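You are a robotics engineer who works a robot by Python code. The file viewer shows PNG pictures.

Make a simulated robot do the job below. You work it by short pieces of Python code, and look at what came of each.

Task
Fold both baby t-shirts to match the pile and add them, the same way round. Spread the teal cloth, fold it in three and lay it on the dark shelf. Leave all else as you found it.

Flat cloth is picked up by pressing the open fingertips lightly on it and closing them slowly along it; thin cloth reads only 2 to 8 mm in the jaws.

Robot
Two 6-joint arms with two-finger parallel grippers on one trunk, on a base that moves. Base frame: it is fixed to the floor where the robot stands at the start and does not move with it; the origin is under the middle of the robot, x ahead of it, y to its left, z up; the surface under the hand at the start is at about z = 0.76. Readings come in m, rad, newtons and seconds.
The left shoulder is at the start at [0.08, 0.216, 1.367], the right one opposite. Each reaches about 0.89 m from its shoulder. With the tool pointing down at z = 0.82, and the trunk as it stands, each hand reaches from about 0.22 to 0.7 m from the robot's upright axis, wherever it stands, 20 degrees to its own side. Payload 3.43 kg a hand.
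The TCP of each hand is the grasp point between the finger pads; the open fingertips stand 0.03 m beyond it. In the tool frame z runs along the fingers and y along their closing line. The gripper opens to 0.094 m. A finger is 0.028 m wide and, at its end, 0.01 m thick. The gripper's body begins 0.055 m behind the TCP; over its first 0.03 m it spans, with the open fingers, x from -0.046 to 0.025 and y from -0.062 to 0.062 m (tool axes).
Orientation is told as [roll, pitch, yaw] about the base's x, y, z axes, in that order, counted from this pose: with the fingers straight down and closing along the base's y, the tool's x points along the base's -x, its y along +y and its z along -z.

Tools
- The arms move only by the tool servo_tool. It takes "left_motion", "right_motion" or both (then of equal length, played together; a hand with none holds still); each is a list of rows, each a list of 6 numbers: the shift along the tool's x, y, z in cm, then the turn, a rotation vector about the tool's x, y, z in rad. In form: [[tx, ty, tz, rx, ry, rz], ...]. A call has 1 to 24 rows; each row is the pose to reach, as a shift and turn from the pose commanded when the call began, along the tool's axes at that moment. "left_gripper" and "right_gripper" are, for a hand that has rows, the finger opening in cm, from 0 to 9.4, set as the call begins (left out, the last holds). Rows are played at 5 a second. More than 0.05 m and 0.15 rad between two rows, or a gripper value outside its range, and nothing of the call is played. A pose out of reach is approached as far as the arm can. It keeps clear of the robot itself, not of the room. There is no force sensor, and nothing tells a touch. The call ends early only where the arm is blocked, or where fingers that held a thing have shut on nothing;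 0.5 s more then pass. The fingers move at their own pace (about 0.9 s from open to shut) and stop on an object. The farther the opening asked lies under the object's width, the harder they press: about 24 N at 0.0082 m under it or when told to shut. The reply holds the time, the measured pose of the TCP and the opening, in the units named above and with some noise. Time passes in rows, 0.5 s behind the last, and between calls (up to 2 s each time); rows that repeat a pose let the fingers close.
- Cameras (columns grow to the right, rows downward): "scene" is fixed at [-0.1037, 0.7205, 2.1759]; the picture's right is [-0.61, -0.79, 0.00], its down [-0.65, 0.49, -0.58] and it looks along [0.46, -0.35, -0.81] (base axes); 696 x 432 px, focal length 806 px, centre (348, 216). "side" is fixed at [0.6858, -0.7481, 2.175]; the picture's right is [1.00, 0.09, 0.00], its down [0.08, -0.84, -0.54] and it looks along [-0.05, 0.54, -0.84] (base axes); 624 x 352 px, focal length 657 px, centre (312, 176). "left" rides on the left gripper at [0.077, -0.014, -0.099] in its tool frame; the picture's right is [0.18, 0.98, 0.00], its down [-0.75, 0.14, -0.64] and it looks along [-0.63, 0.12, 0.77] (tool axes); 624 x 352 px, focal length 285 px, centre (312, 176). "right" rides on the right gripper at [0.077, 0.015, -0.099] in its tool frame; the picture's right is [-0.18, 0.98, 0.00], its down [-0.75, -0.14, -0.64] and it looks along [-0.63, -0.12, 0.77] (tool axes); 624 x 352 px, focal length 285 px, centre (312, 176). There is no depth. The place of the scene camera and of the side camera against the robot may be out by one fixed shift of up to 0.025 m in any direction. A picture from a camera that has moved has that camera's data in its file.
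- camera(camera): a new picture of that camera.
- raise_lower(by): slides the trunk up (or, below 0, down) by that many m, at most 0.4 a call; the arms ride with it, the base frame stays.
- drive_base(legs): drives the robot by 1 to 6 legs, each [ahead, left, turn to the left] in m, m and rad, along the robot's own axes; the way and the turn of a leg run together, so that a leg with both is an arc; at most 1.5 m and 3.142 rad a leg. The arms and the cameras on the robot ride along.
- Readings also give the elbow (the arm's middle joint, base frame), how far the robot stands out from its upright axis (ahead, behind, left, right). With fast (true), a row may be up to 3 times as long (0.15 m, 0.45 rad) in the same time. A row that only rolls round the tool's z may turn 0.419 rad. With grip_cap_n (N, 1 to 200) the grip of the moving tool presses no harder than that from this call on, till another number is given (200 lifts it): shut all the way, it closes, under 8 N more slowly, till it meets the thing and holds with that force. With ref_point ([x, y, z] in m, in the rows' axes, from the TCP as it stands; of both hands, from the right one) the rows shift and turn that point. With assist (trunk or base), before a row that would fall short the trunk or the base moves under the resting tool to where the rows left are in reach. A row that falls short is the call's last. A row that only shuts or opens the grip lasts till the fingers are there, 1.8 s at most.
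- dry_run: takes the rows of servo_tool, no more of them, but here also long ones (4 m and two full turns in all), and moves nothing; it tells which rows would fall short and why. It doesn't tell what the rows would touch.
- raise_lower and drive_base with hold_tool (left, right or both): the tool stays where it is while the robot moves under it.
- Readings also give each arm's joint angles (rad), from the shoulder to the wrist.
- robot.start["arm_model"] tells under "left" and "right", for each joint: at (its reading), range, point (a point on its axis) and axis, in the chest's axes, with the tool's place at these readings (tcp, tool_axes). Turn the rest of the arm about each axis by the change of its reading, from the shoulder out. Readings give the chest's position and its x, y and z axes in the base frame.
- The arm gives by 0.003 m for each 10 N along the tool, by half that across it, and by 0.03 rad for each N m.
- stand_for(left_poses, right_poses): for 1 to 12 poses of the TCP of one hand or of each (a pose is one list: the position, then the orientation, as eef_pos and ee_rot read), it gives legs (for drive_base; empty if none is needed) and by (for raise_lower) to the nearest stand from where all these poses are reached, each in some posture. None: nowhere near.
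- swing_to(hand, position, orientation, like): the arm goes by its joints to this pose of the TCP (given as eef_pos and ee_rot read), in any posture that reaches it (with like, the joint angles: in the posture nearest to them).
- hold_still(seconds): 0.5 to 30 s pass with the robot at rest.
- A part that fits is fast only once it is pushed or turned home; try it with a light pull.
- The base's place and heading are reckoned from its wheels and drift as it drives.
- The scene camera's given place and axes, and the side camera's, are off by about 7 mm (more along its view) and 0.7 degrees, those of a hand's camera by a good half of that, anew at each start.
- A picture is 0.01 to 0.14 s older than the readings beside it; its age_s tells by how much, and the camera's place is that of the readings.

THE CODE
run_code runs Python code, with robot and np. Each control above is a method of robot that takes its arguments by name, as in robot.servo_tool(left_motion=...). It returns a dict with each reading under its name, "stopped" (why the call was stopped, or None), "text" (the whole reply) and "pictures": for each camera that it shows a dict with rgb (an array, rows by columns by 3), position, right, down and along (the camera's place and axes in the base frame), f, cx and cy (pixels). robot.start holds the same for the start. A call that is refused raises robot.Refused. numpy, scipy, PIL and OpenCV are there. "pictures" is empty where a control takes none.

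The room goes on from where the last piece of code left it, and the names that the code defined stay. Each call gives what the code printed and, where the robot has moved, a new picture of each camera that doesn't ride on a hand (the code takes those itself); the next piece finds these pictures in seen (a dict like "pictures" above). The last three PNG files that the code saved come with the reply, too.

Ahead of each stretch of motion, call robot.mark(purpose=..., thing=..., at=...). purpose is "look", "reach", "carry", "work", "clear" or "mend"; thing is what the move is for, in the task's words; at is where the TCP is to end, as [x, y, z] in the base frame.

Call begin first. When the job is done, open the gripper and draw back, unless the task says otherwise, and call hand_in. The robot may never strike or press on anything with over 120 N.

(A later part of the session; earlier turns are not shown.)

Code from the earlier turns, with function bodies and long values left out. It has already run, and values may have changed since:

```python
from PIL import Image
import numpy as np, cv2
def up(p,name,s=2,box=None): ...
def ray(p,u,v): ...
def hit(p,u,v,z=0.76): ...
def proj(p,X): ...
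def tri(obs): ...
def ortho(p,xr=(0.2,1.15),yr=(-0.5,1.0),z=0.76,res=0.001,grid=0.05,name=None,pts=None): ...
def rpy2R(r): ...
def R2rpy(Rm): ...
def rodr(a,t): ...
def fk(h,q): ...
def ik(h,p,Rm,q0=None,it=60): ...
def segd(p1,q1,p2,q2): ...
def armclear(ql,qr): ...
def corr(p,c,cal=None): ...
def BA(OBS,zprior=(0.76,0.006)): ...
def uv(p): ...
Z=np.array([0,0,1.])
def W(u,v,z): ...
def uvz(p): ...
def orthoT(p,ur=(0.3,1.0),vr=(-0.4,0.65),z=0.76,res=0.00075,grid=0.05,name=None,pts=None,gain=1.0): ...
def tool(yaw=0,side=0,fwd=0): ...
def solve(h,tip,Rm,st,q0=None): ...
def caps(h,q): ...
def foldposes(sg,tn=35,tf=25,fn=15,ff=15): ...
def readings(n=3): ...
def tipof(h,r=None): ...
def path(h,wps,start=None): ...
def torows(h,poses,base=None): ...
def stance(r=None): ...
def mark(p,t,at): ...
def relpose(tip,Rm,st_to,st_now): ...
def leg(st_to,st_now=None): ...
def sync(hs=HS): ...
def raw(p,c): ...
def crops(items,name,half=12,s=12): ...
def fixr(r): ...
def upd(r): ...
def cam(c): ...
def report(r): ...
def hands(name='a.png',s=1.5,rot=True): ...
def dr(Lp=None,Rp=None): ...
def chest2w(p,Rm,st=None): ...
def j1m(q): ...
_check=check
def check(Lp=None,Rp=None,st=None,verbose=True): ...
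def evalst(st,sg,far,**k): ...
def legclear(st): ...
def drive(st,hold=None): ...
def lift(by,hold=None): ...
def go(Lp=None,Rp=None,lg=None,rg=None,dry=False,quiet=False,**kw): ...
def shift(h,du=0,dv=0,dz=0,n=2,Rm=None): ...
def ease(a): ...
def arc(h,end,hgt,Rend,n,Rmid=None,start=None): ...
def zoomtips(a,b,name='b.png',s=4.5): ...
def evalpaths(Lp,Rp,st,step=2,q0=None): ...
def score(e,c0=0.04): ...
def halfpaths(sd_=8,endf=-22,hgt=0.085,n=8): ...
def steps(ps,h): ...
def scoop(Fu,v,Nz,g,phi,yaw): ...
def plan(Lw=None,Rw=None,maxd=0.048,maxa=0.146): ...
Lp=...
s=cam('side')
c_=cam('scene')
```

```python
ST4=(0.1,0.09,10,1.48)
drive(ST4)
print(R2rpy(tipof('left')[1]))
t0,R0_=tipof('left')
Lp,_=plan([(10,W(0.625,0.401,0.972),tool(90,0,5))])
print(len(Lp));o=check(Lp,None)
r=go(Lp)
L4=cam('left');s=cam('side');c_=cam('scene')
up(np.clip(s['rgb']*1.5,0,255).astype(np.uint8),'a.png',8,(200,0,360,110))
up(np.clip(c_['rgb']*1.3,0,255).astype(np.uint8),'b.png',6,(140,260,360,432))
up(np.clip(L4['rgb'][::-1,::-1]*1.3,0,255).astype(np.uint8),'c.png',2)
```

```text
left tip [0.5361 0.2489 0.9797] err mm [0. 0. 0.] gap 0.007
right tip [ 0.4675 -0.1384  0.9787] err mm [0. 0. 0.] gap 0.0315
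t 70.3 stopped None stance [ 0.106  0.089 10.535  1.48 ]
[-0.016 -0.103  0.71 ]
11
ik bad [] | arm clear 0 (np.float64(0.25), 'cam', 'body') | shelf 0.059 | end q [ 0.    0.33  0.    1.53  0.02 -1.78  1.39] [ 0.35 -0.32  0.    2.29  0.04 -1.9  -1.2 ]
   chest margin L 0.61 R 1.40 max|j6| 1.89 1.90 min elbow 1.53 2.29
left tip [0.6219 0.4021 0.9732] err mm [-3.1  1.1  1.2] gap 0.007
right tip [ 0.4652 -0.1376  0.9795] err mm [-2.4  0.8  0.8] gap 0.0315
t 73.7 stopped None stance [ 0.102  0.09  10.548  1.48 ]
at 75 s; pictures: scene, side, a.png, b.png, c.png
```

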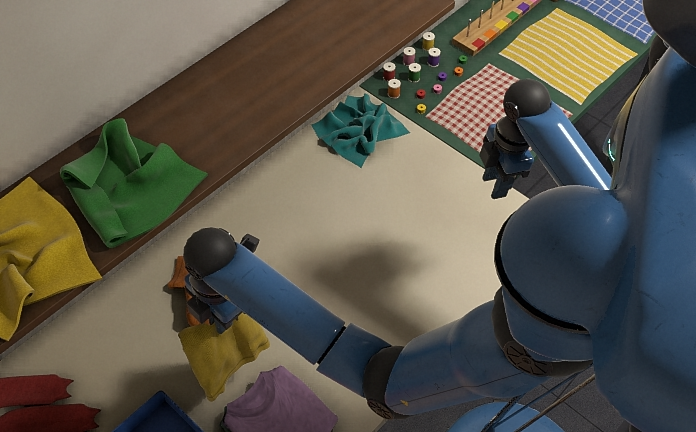

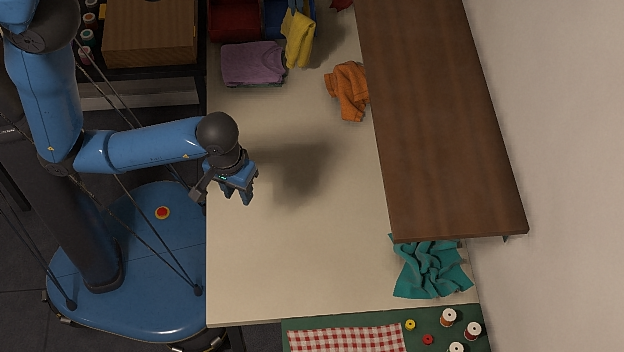

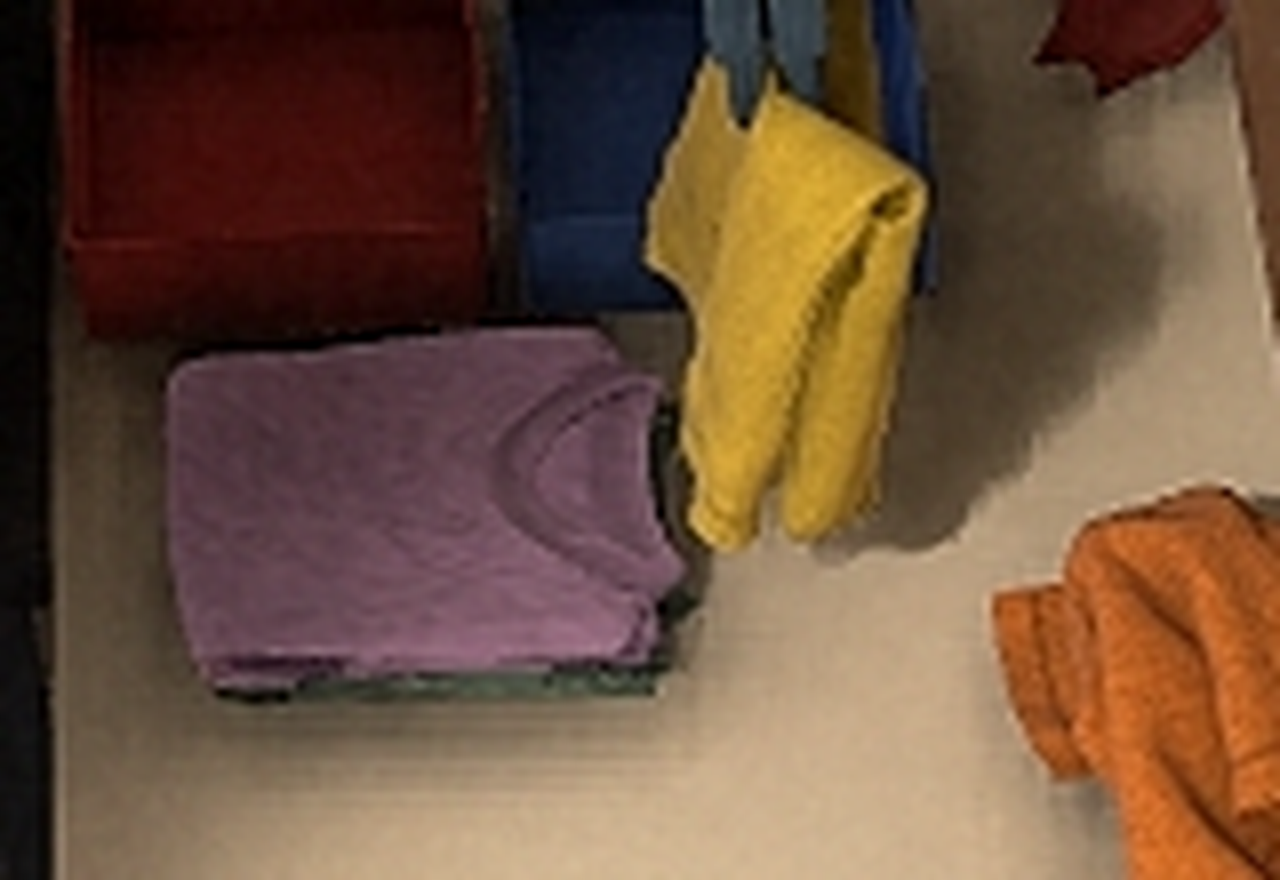

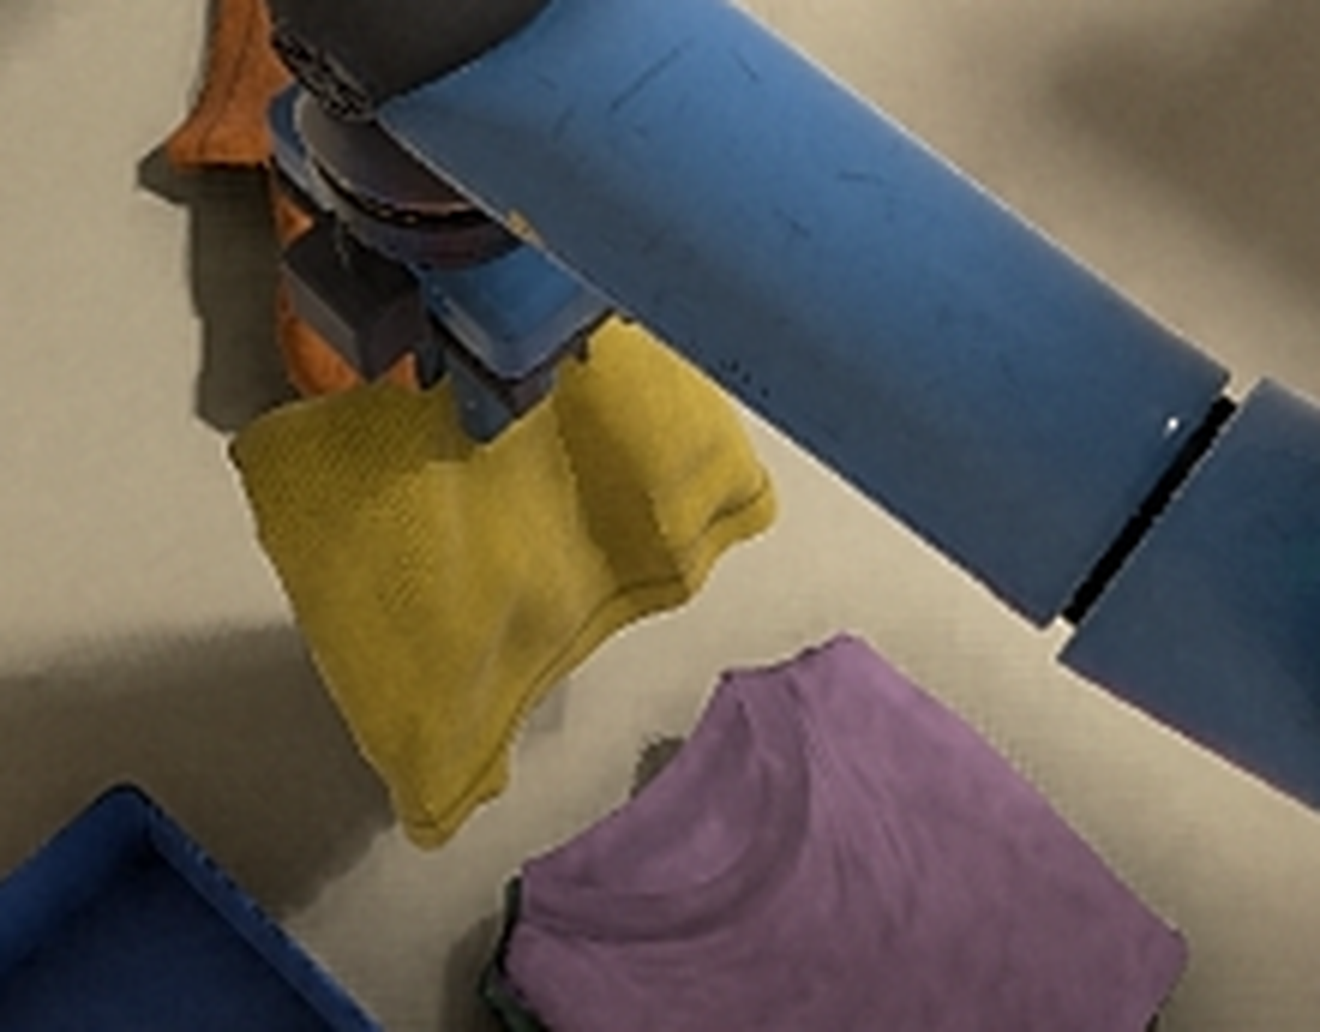

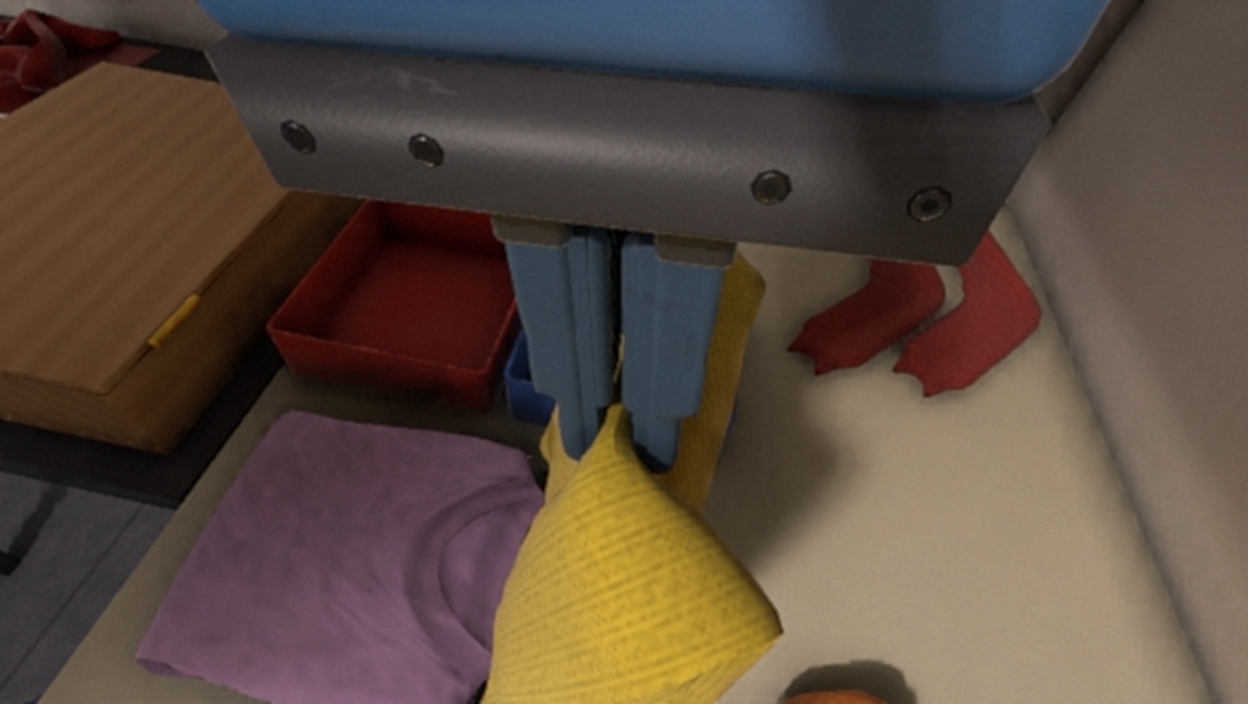

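```python
for nm,ob in {'hemR':[(s,200+725/8,548/8),(c_,140+770/6,260+520/6)],'hemL':[(s,200+650/8,262/8),(c_,140+428/6,260+848/6)],'foldL':[(s,200+850/8,-10/8),(c_,140+232/6,260+447/6),(L4,624-745/2,352-255/2)]}.items():
    X,r_=tri(ob);print(nm,uvz(X),r_)
kw=dict(ur=(0.33,0.72),vr=(0.25,0.65),z=0.797,res=0.0007)
Image.fromarray(np.hstack([orthoT(p,gain=g,**kw) for p,g in ((s,1.6),(c_,1.3),(L4,1.4))])).save('c.png')
kw=dict(ur=(0.33,1.0),vr=(0.25,0.85),z=0.762,res=0.0008)
Image.fromarray(np.hstack([orthoT(p,gain=g,**kw) for p,g in ((c_,1.3),(L4,1.4))])).save('b.png')
```

```text
hemR [0.5997 0.3324 0.835 ] [0.0011 0.0011]
hemL [0.5897 0.473  0.8327] [0.0064 0.0064]
foldL [0.6545 0.4592 0.9811] [0.0148 0.0074 0.0122]
at 75 s; pictures: c.png, b.png
```

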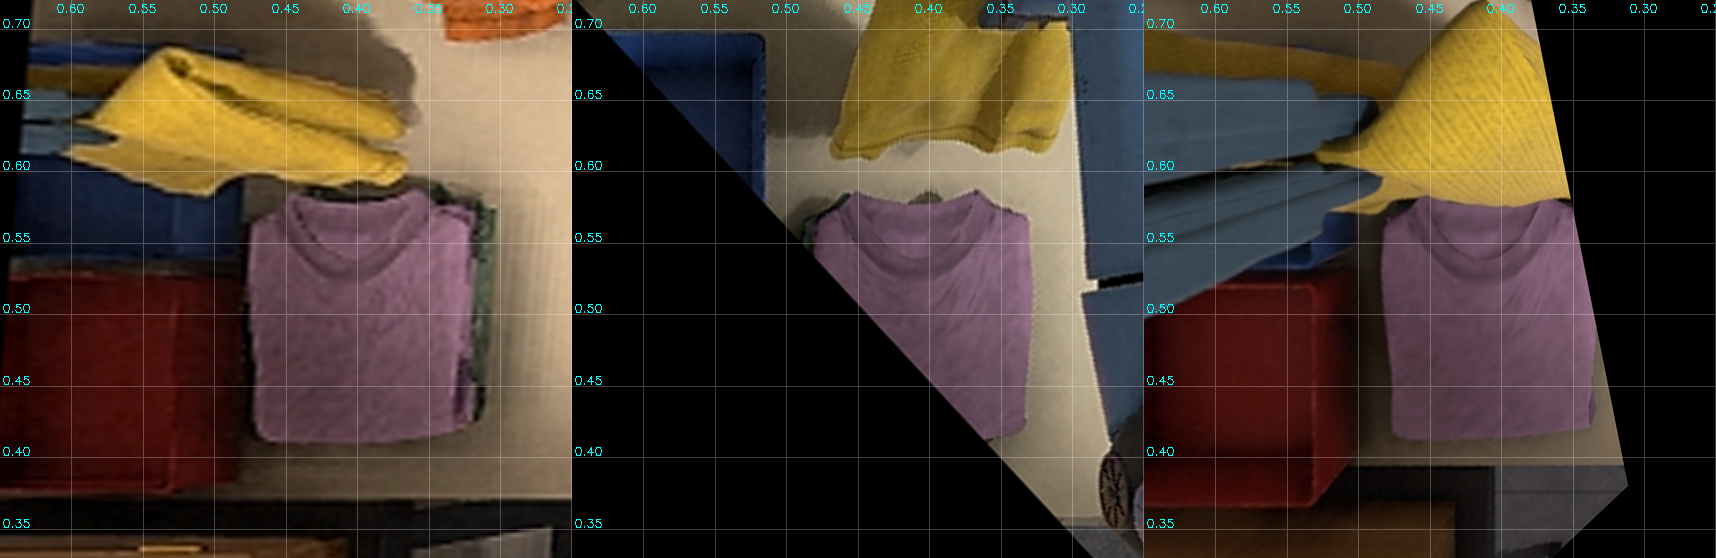

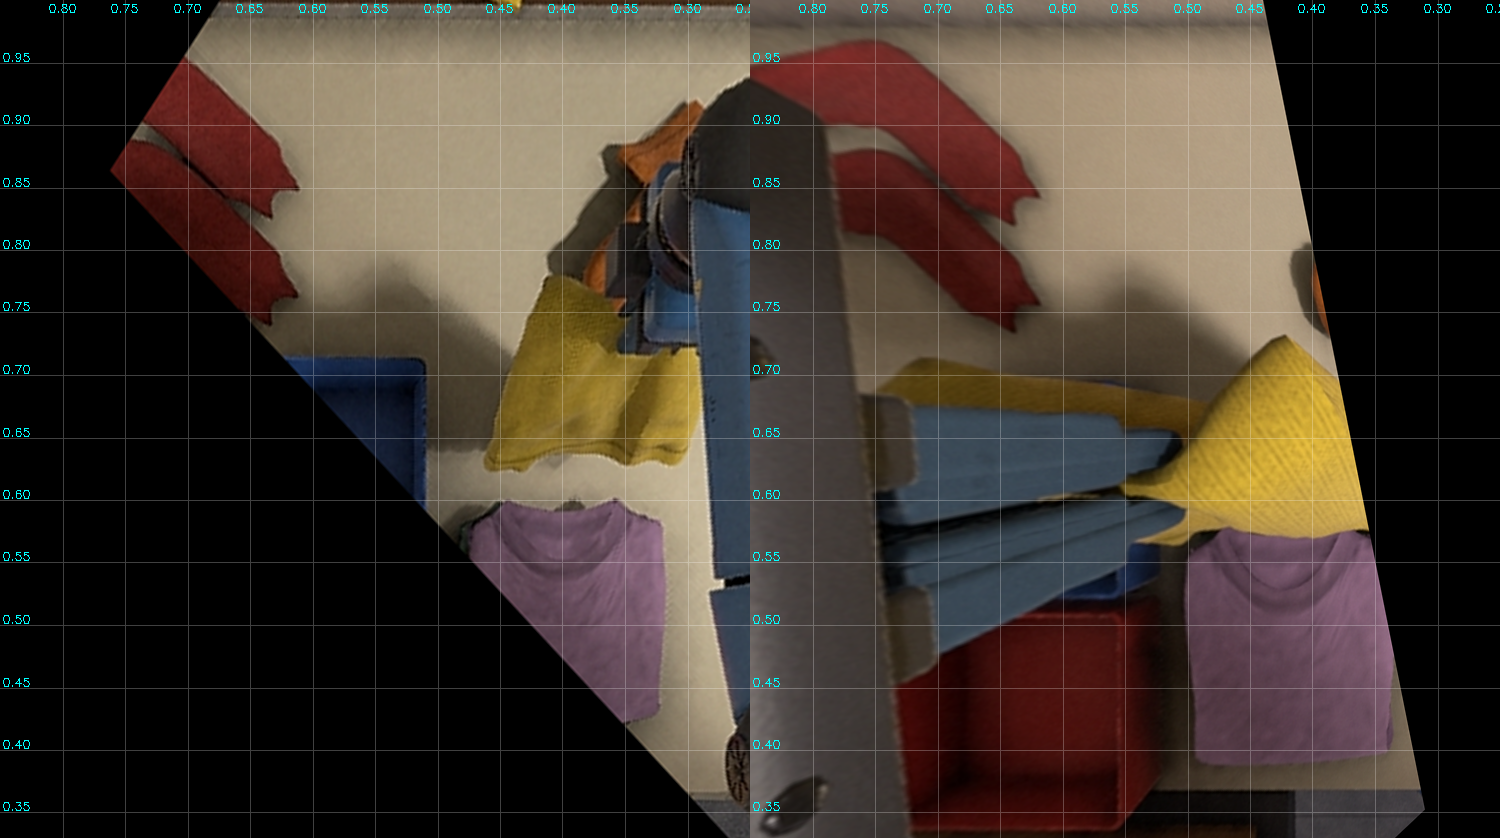

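```python
sync();vp=0.406
Lp,_=plan([(4,W(0.598,vp,0.945),tool(90,0,22)),(7,W(0.56,vp,0.927),tool(90,0,29)),(11,W(0.515,vp,0.90),tool(90,0,35))])
print(len(Lp));o=check(Lp,None)
r=go(Lp)
L4=cam('left');s=cam('side');c_=cam('scene')
up(np.clip(s['rgb']*1.5,0,255).astype(np.uint8),'a.png',8,(180,0,340,110))
up(np.clip(c_['rgb']*1.3,0,255).astype(np.uint8),'b.png',6,(160,290,380,432))
up(np.clip(L4['rgb'][::-1,::-1]*1.3,0,255).astype(np.uint8),'c.png',2)
```

```text
11
ik bad [] | arm clear 10 (np.float64(0.284), 'upper', 'upper') | shelf 0.069 | end q [ 0.17 -0.28  0.    1.87  0.24 -1.03  1.15] [ 0.35 -0.32  0.    2.29  0.04 -1.9  -1.2 ]
   chest margin L 0.91 R 1.40 max|j6| 1.75 1.90 min elbow 1.57 2.29
left tip [0.5151 0.4059 0.9001] err mm [ 0.1 -0.1  0.1] gap 0.007
right tip [ 0.4651 -0.1376  0.9796] err mm [-0.1 -0.1  0.1] gap 0.0315
t 80.8 stopped None stance [ 0.102  0.09  10.543  1.48 ]
at 81 s; pictures: scene, side, a.png, b.png, c.png
```

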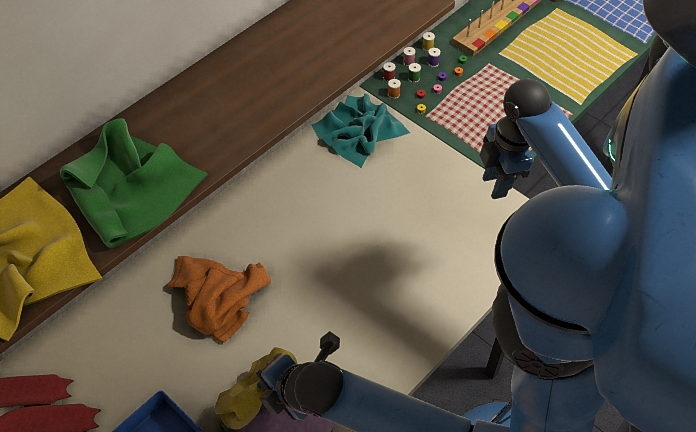

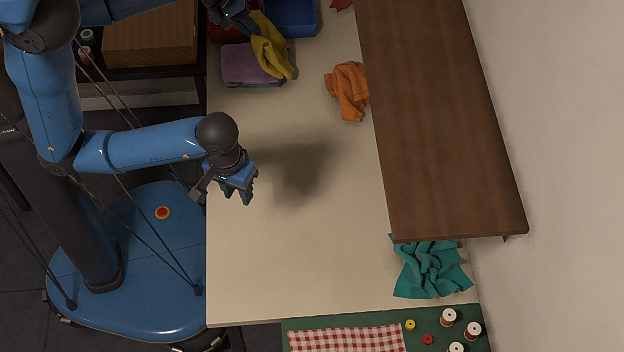

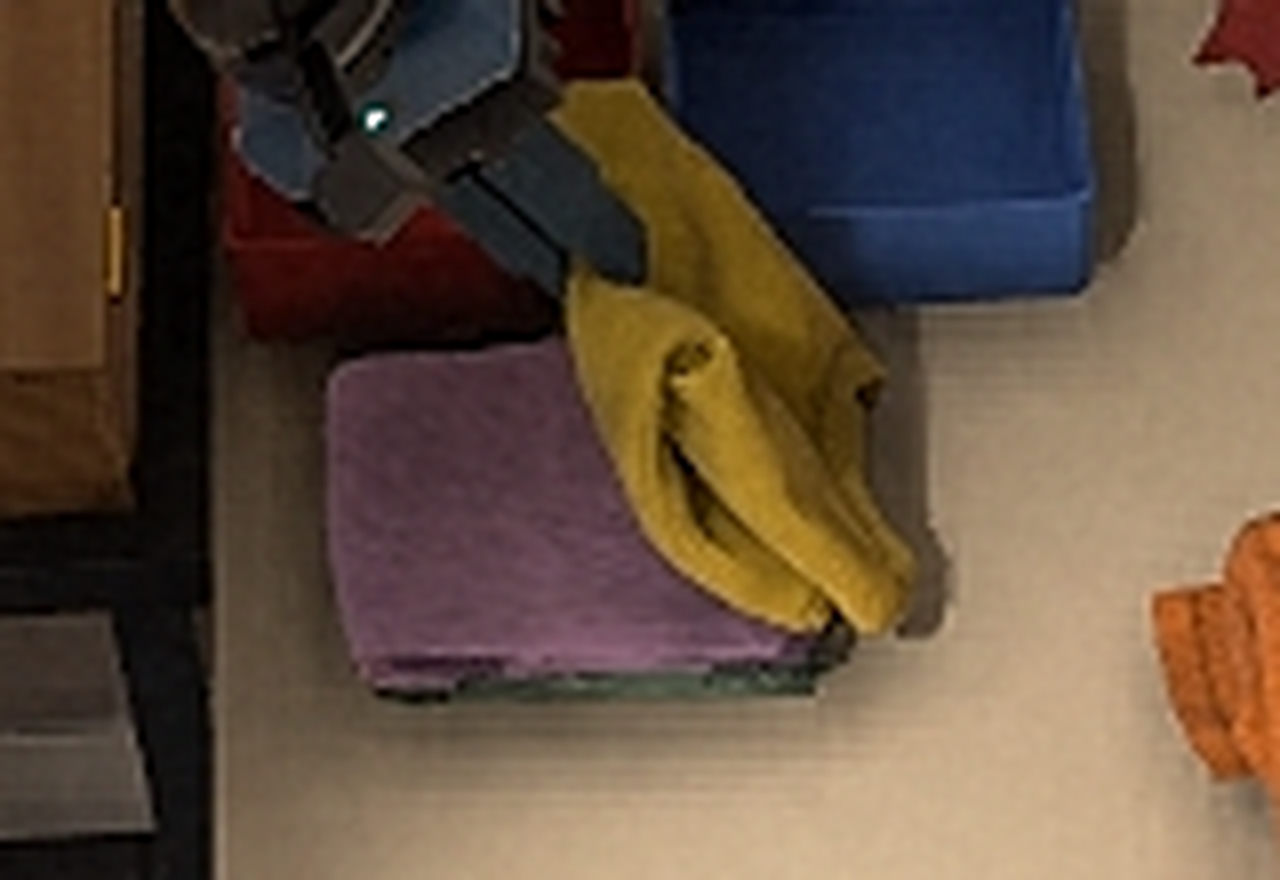

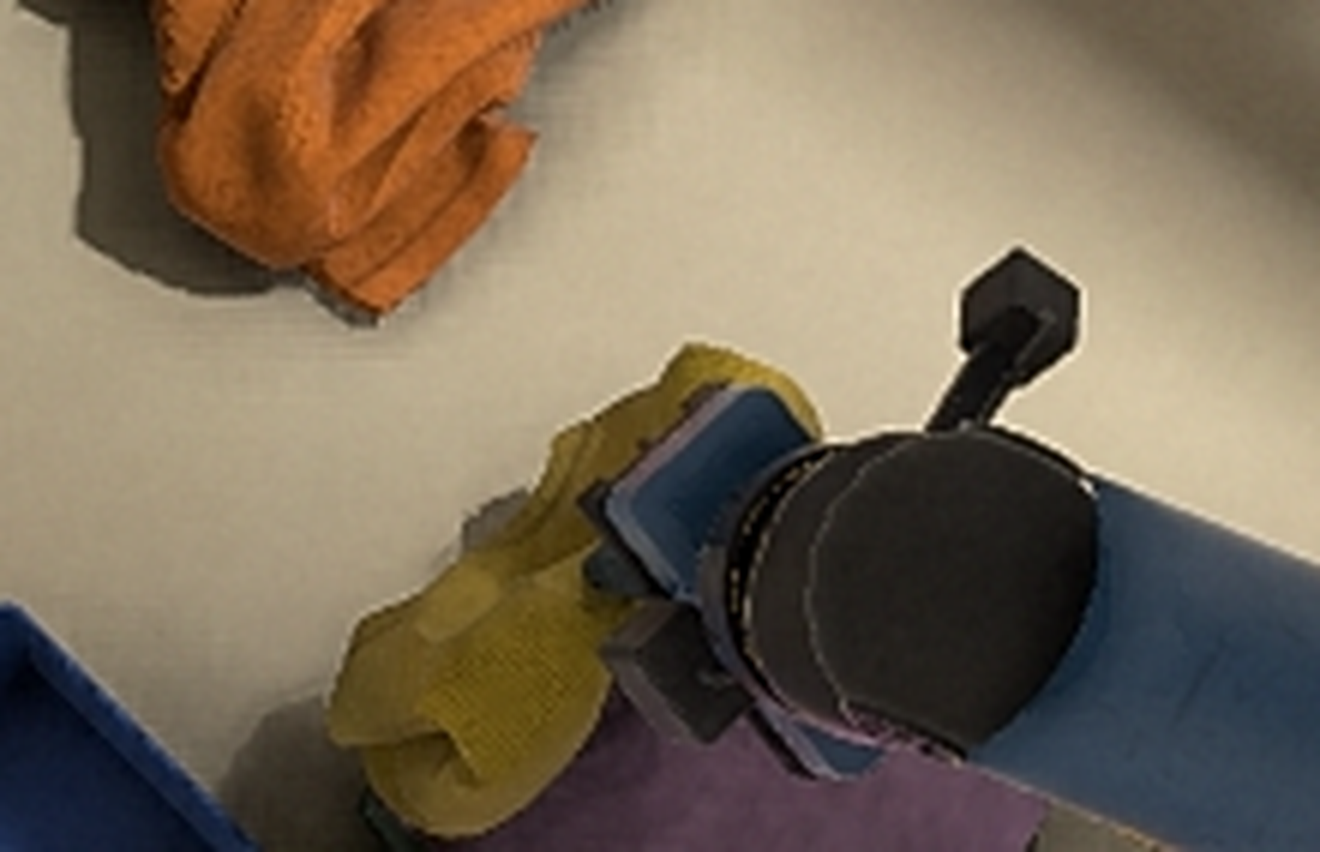

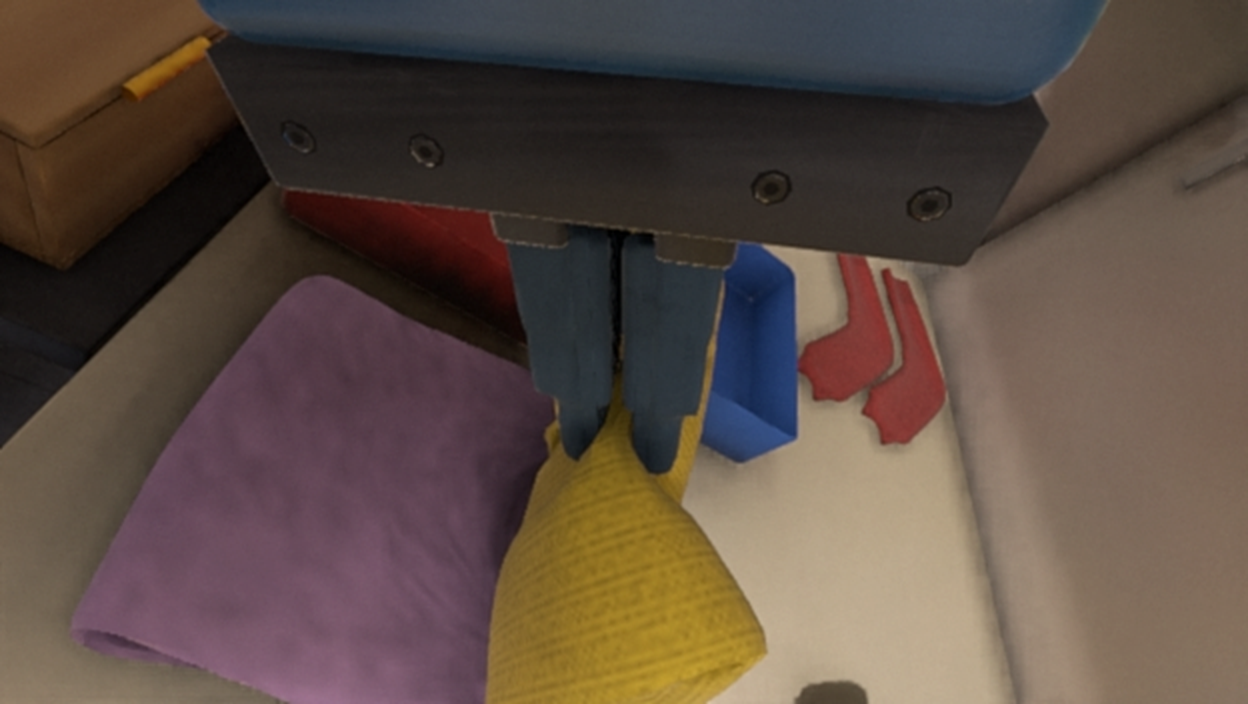

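```python
print(uvz(tipof('left')[0]),stance())
Lp,_=plan([(3,W(0.482,vp,0.872),tool(90,0,40)),(6,W(0.455,vp,0.838),tool(90,0,45)),(8,W(0.447,vp,0.820),tool(90,0,48))])
print(len(Lp));o=check(Lp,None)
r=go(Lp)
def pileview(z=0.815):
    global L4,s,c_
    L4=cam('left');s=cam('side');c_=cam('scene')
    up(np.clip(s['rgb']*1.5,0,255).astype(np.uint8),'a.png',9,(180,10,320,110))
    up(np.clip(L4['rgb'][::-1,::-1]*1.3,0,255).astype(np.uint8),'b.png',2)
    kw=dict(ur=(0.33,0.68),vr=(0.26,0.56),z=z,res=0.0006)
    Image.fromarray(np.hstack([orthoT(p,gain=g,**kw) for p,g in ((s,1.6),(c_,1.3),(L4,1.4))])).save('c.png')
pileview()
```

```text
[0.515 0.406 0.9  ] (np.float64(0.1021232865750083), np.float64(0.08980503499613551), np.float64(10.542633129445107), np.float64(1.4798))
8
ik bad [] | arm clear 7 (np.float64(0.249), 'upper', 'upper') | shelf 0.214 | end q [ 0.42 -0.43  0.    1.6   0.84 -0.6   0.4 ] [ 0.35 -0.32  0.    2.29  0.04 -1.9  -1.2 ]
   chest margin L 1.24 R 1.40 max|j6| 0.99 1.90 min elbow 1.60 2.29
Traceback (most recent call last):
  File "code56", line 5, in <module>
    r=go(Lp)
  File "code25", line 22, in go
    if 'every row' not in tx: raise RuntimeError(tx)
                              ^^^^^^^^^^^^^^^^^^^^^^
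RuntimeError: left hand would fall short: row 7, 8 (row 7: the arm would meet the robot's body; short by 0.01 m and 0.017 rad; no clear posture reaches the last pose from here; it does with the base 0.071 m ahead and 0.071 to the left; it does with the tool turned by [-0.052, 0.262, 0.0] rad about the base axes; with assist the robot looks for a place from which the rows are in reach)
at 81 s; pictures: scene, side
```

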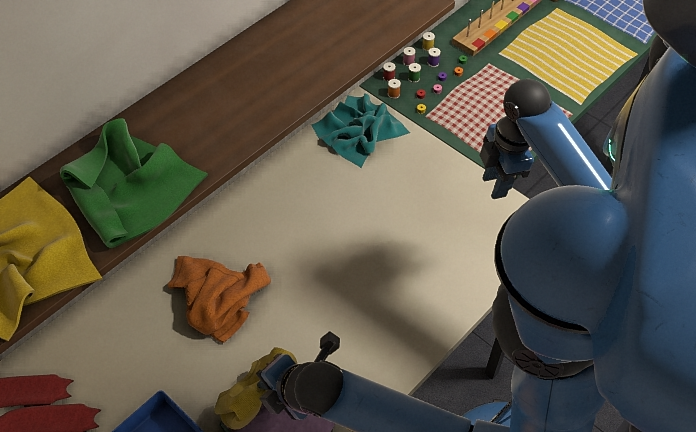

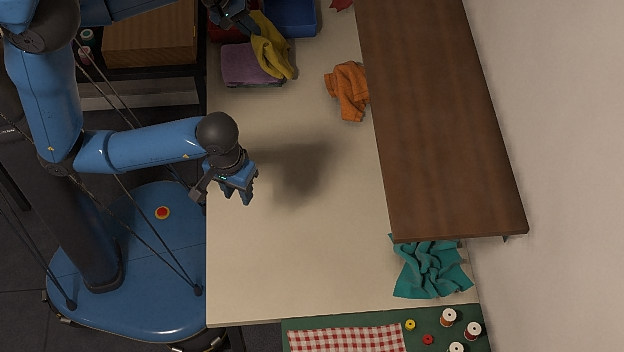

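```python
for f,f2,sd_ in [(42,30,0),(40,26,0),(38,24,0),(45,35,-10),(45,35,8)]:
    ps=[(W(0.482,vp,0.872),tool(90,sd_/2,min(f,38))),(W(0.447,vp,0.820),tool(90,sd_,f)),(W(0.44,vp,0.828),tool(90,sd_,f-2)),(W(0.39,vp,0.828),tool(90,sd_,f2))]
    o=_check(ps,None,None,False)
    print(f,f2,sd_,[x[3][:2].round(2).tolist() for x in o],dr(ps,None)[:110])
```

```text
42 30 0 [[0.24, -0.37], [0.36, -0.42], [0.36, -0.44], [0.41, -0.5]] left hand would fall short: row 4 (row 4: the arm would meet the robot's body; short by 0.044 m and 0.175 rad;
40 26 0 [[0.24, -0.37], [0.34, -0.41], [0.34, -0.43], [0.37, -0.47]] left hand would fall short: row 4 (row 4: the arm would meet the robot's body; short by 0.025 m and 0.122 rad;
38 24 0 [[0.24, -0.37], [0.32, -0.41], [0.32, -0.42], [0.35, -0.46]] every row is in reach
45 35 -10 [[0.17, -0.38], [0.23, -0.46], [0.22, -0.48], [0.27, -0.56]] every row is in reach
45 35 8 [[0.3, -0.35], [0.5, -0.39], [0.5, -0.41], [0.61, -0.47]] left hand would fall short: row 2, 3, 4 (row 2: the arm would meet the robot's body; short by 0.024 m and 0.05
at 81 s; pictures: scene, side
```

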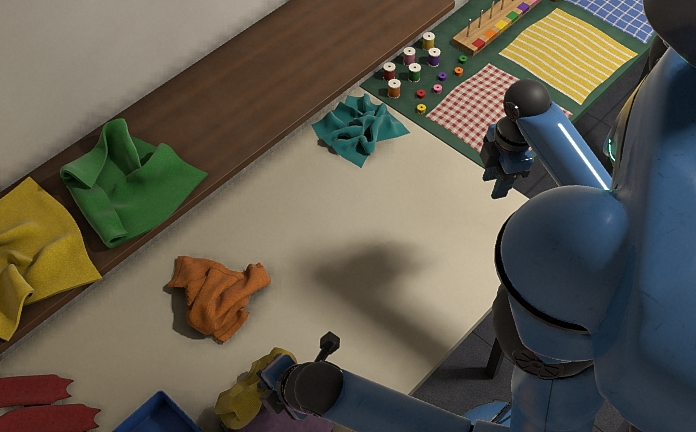

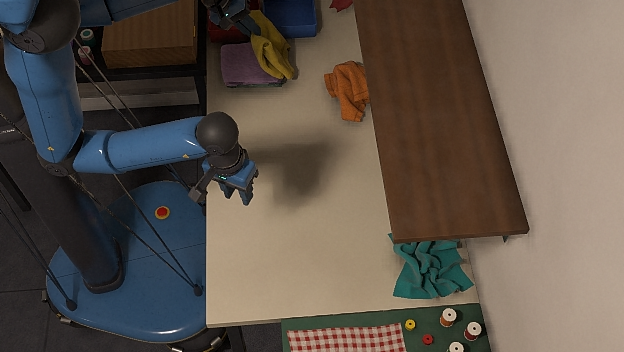

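```python
Lp,_=plan([(3,W(0.482,vp,0.872),tool(90,0,38)),(6,W(0.455,vp,0.838),tool(90,0,41)),(8,W(0.447,vp,0.818),tool(90,0,42))])
r=go(Lp)
def pileview(z=0.815):
    global L4,s,c_
    L4=cam('left');s=cam('side');c_=cam('scene')
    up(np.clip(s['rgb']*1.5,0,255).astype(np.uint8),'a.png',9,(180,10,320,110))
    up(np.clip(L4['rgb'][::-1,::-1]*1.3,0,255).astype(np.uint8),'b.png',2)
    kw=dict(ur=(0.33,0.68),vr=(0.26,0.56),z=z,res=0.0006)
    Image.fromarray(np.hstack([orthoT(p,gain=g,**kw) for p,g in ((s,1.6),(c_,1.3),(L4,1.4))])).save('c.png')
pileview()
```

```text
left tip [0.4477 0.405  0.8176] err mm [ 0.7 -1.  -0.4] gap 0.007
right tip [ 0.4651 -0.1376  0.9796] err mm [-0.1 -0.1  0.1] gap 0.0315
t 83.8 stopped None stance [ 0.102  0.09  10.548  1.48 ]
at 84 s; pictures: scene, side, a.png, b.png, c.png
```

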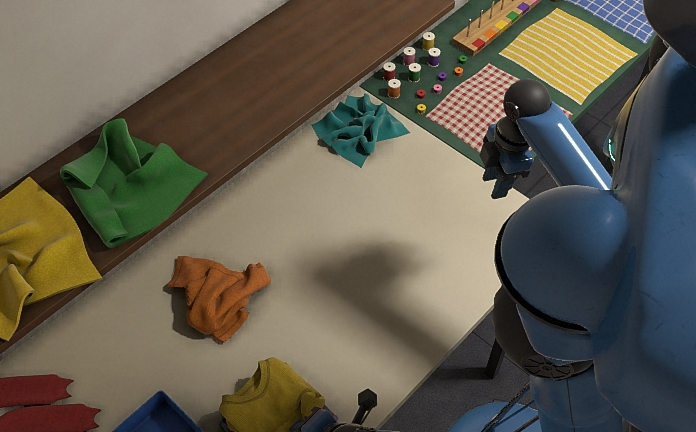

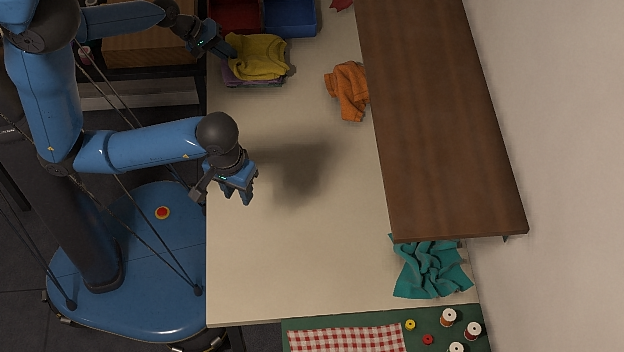

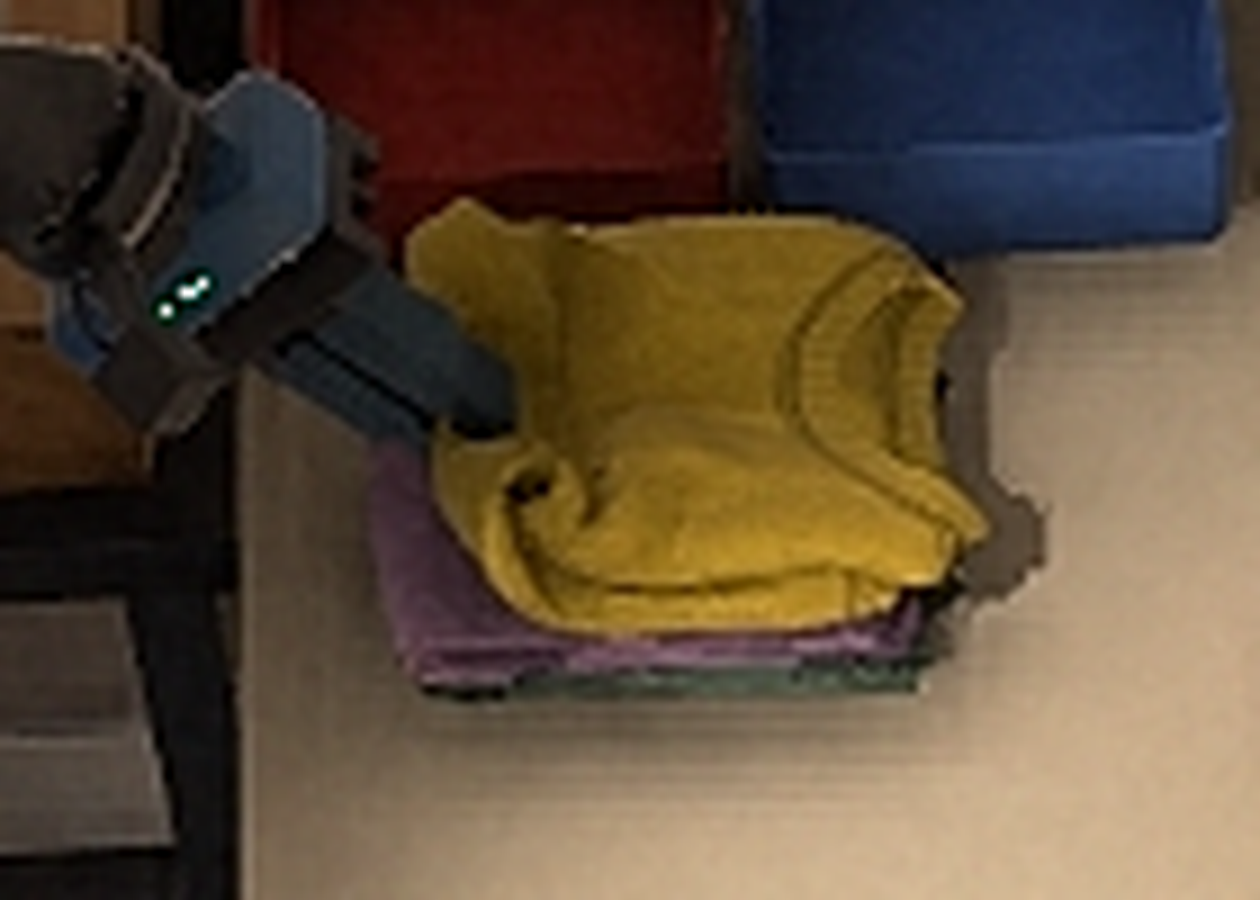

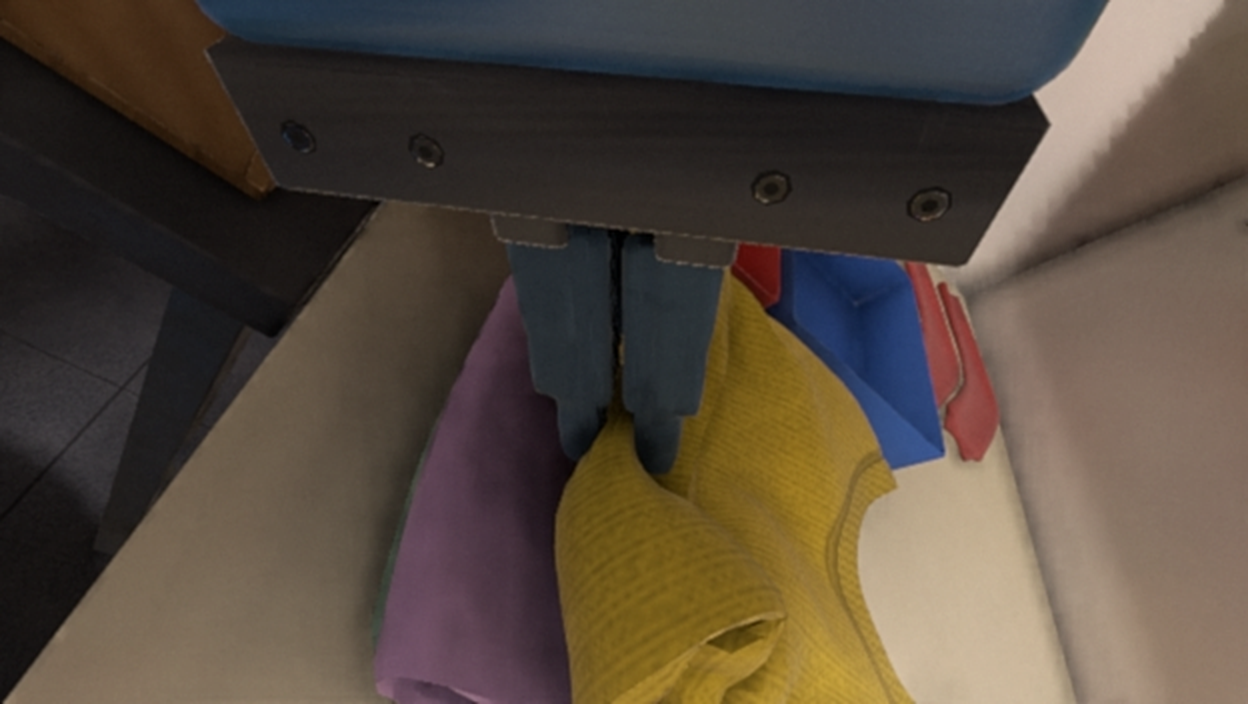

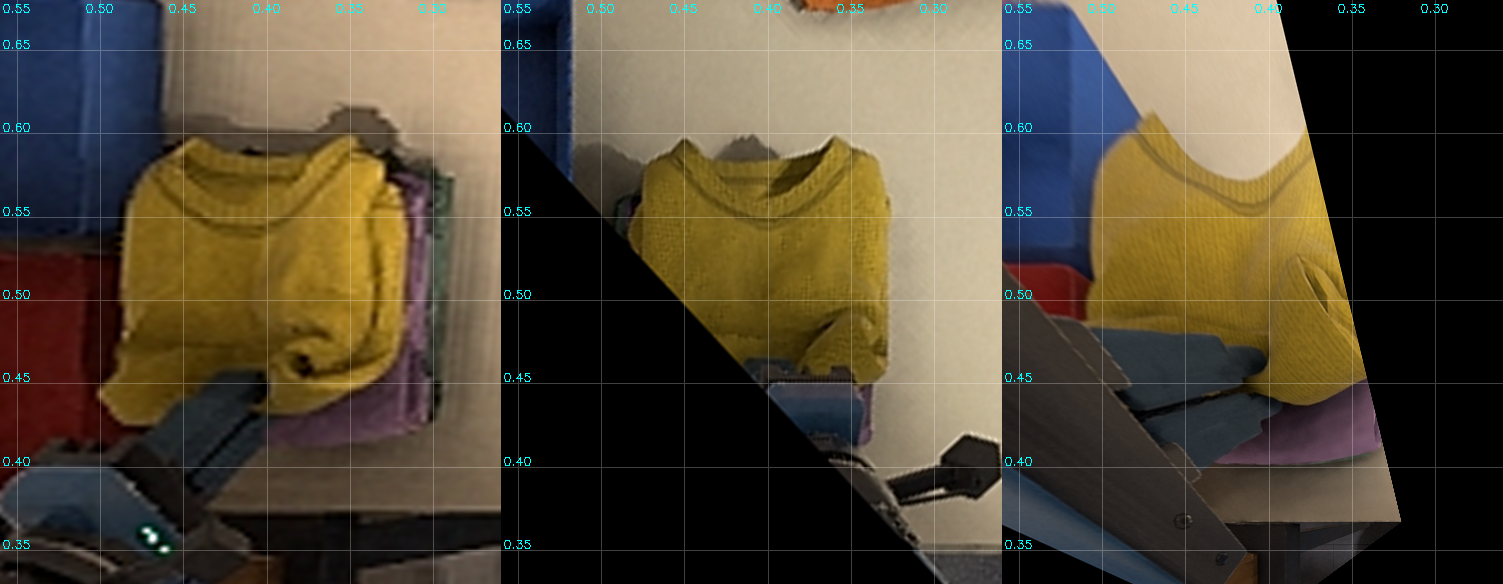

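```python
Lp,_=plan([(3,W(0.434,vp,0.819),tool(90,0,39))])
r=go(Lp,quiet=True)
Lp,_=plan([(2,W(0.428,vp,0.826),tool(90,0,35)),(5,W(0.40,vp,0.822),tool(90,0,22)),(7,W(0.378,vp,0.821),tool(90,0,14)),(10,W(0.372,vp-0.01,0.86),tool(90,0,10))])
o=check(Lp,None)
mark('clear','folded yellow baby t-shirt',Lp[-1][0]+0.03*Z)
r=go(Lp,lg=3.2)
pileview()
```

```text
ik bad [] | arm clear 0 (np.float64(0.255), 'upper', 'upper') | shelf 0.214 | end q [ 0.21 -0.41  0.    1.97  0.07 -1.4   1.17] [ 0.35 -0.32  0.    2.29  0.04 -1.9  -1.2 ]
   chest margin L 1.26 R 1.40 max|j6| 1.40 1.90 min elbow 1.71 2.29
left tip [0.3735 0.3955 0.8606] err mm [ 1.5 -0.5  0.6] gap 0.032
right tip [ 0.4651 -0.1376  0.9796] err mm [-0.1  0.   0.1] gap 0.0315
t 87.9 stopped None stance [ 0.102  0.09  10.543  1.48 ]
at 88 s; pictures: scene, side, a.png, b.png, c.png
```

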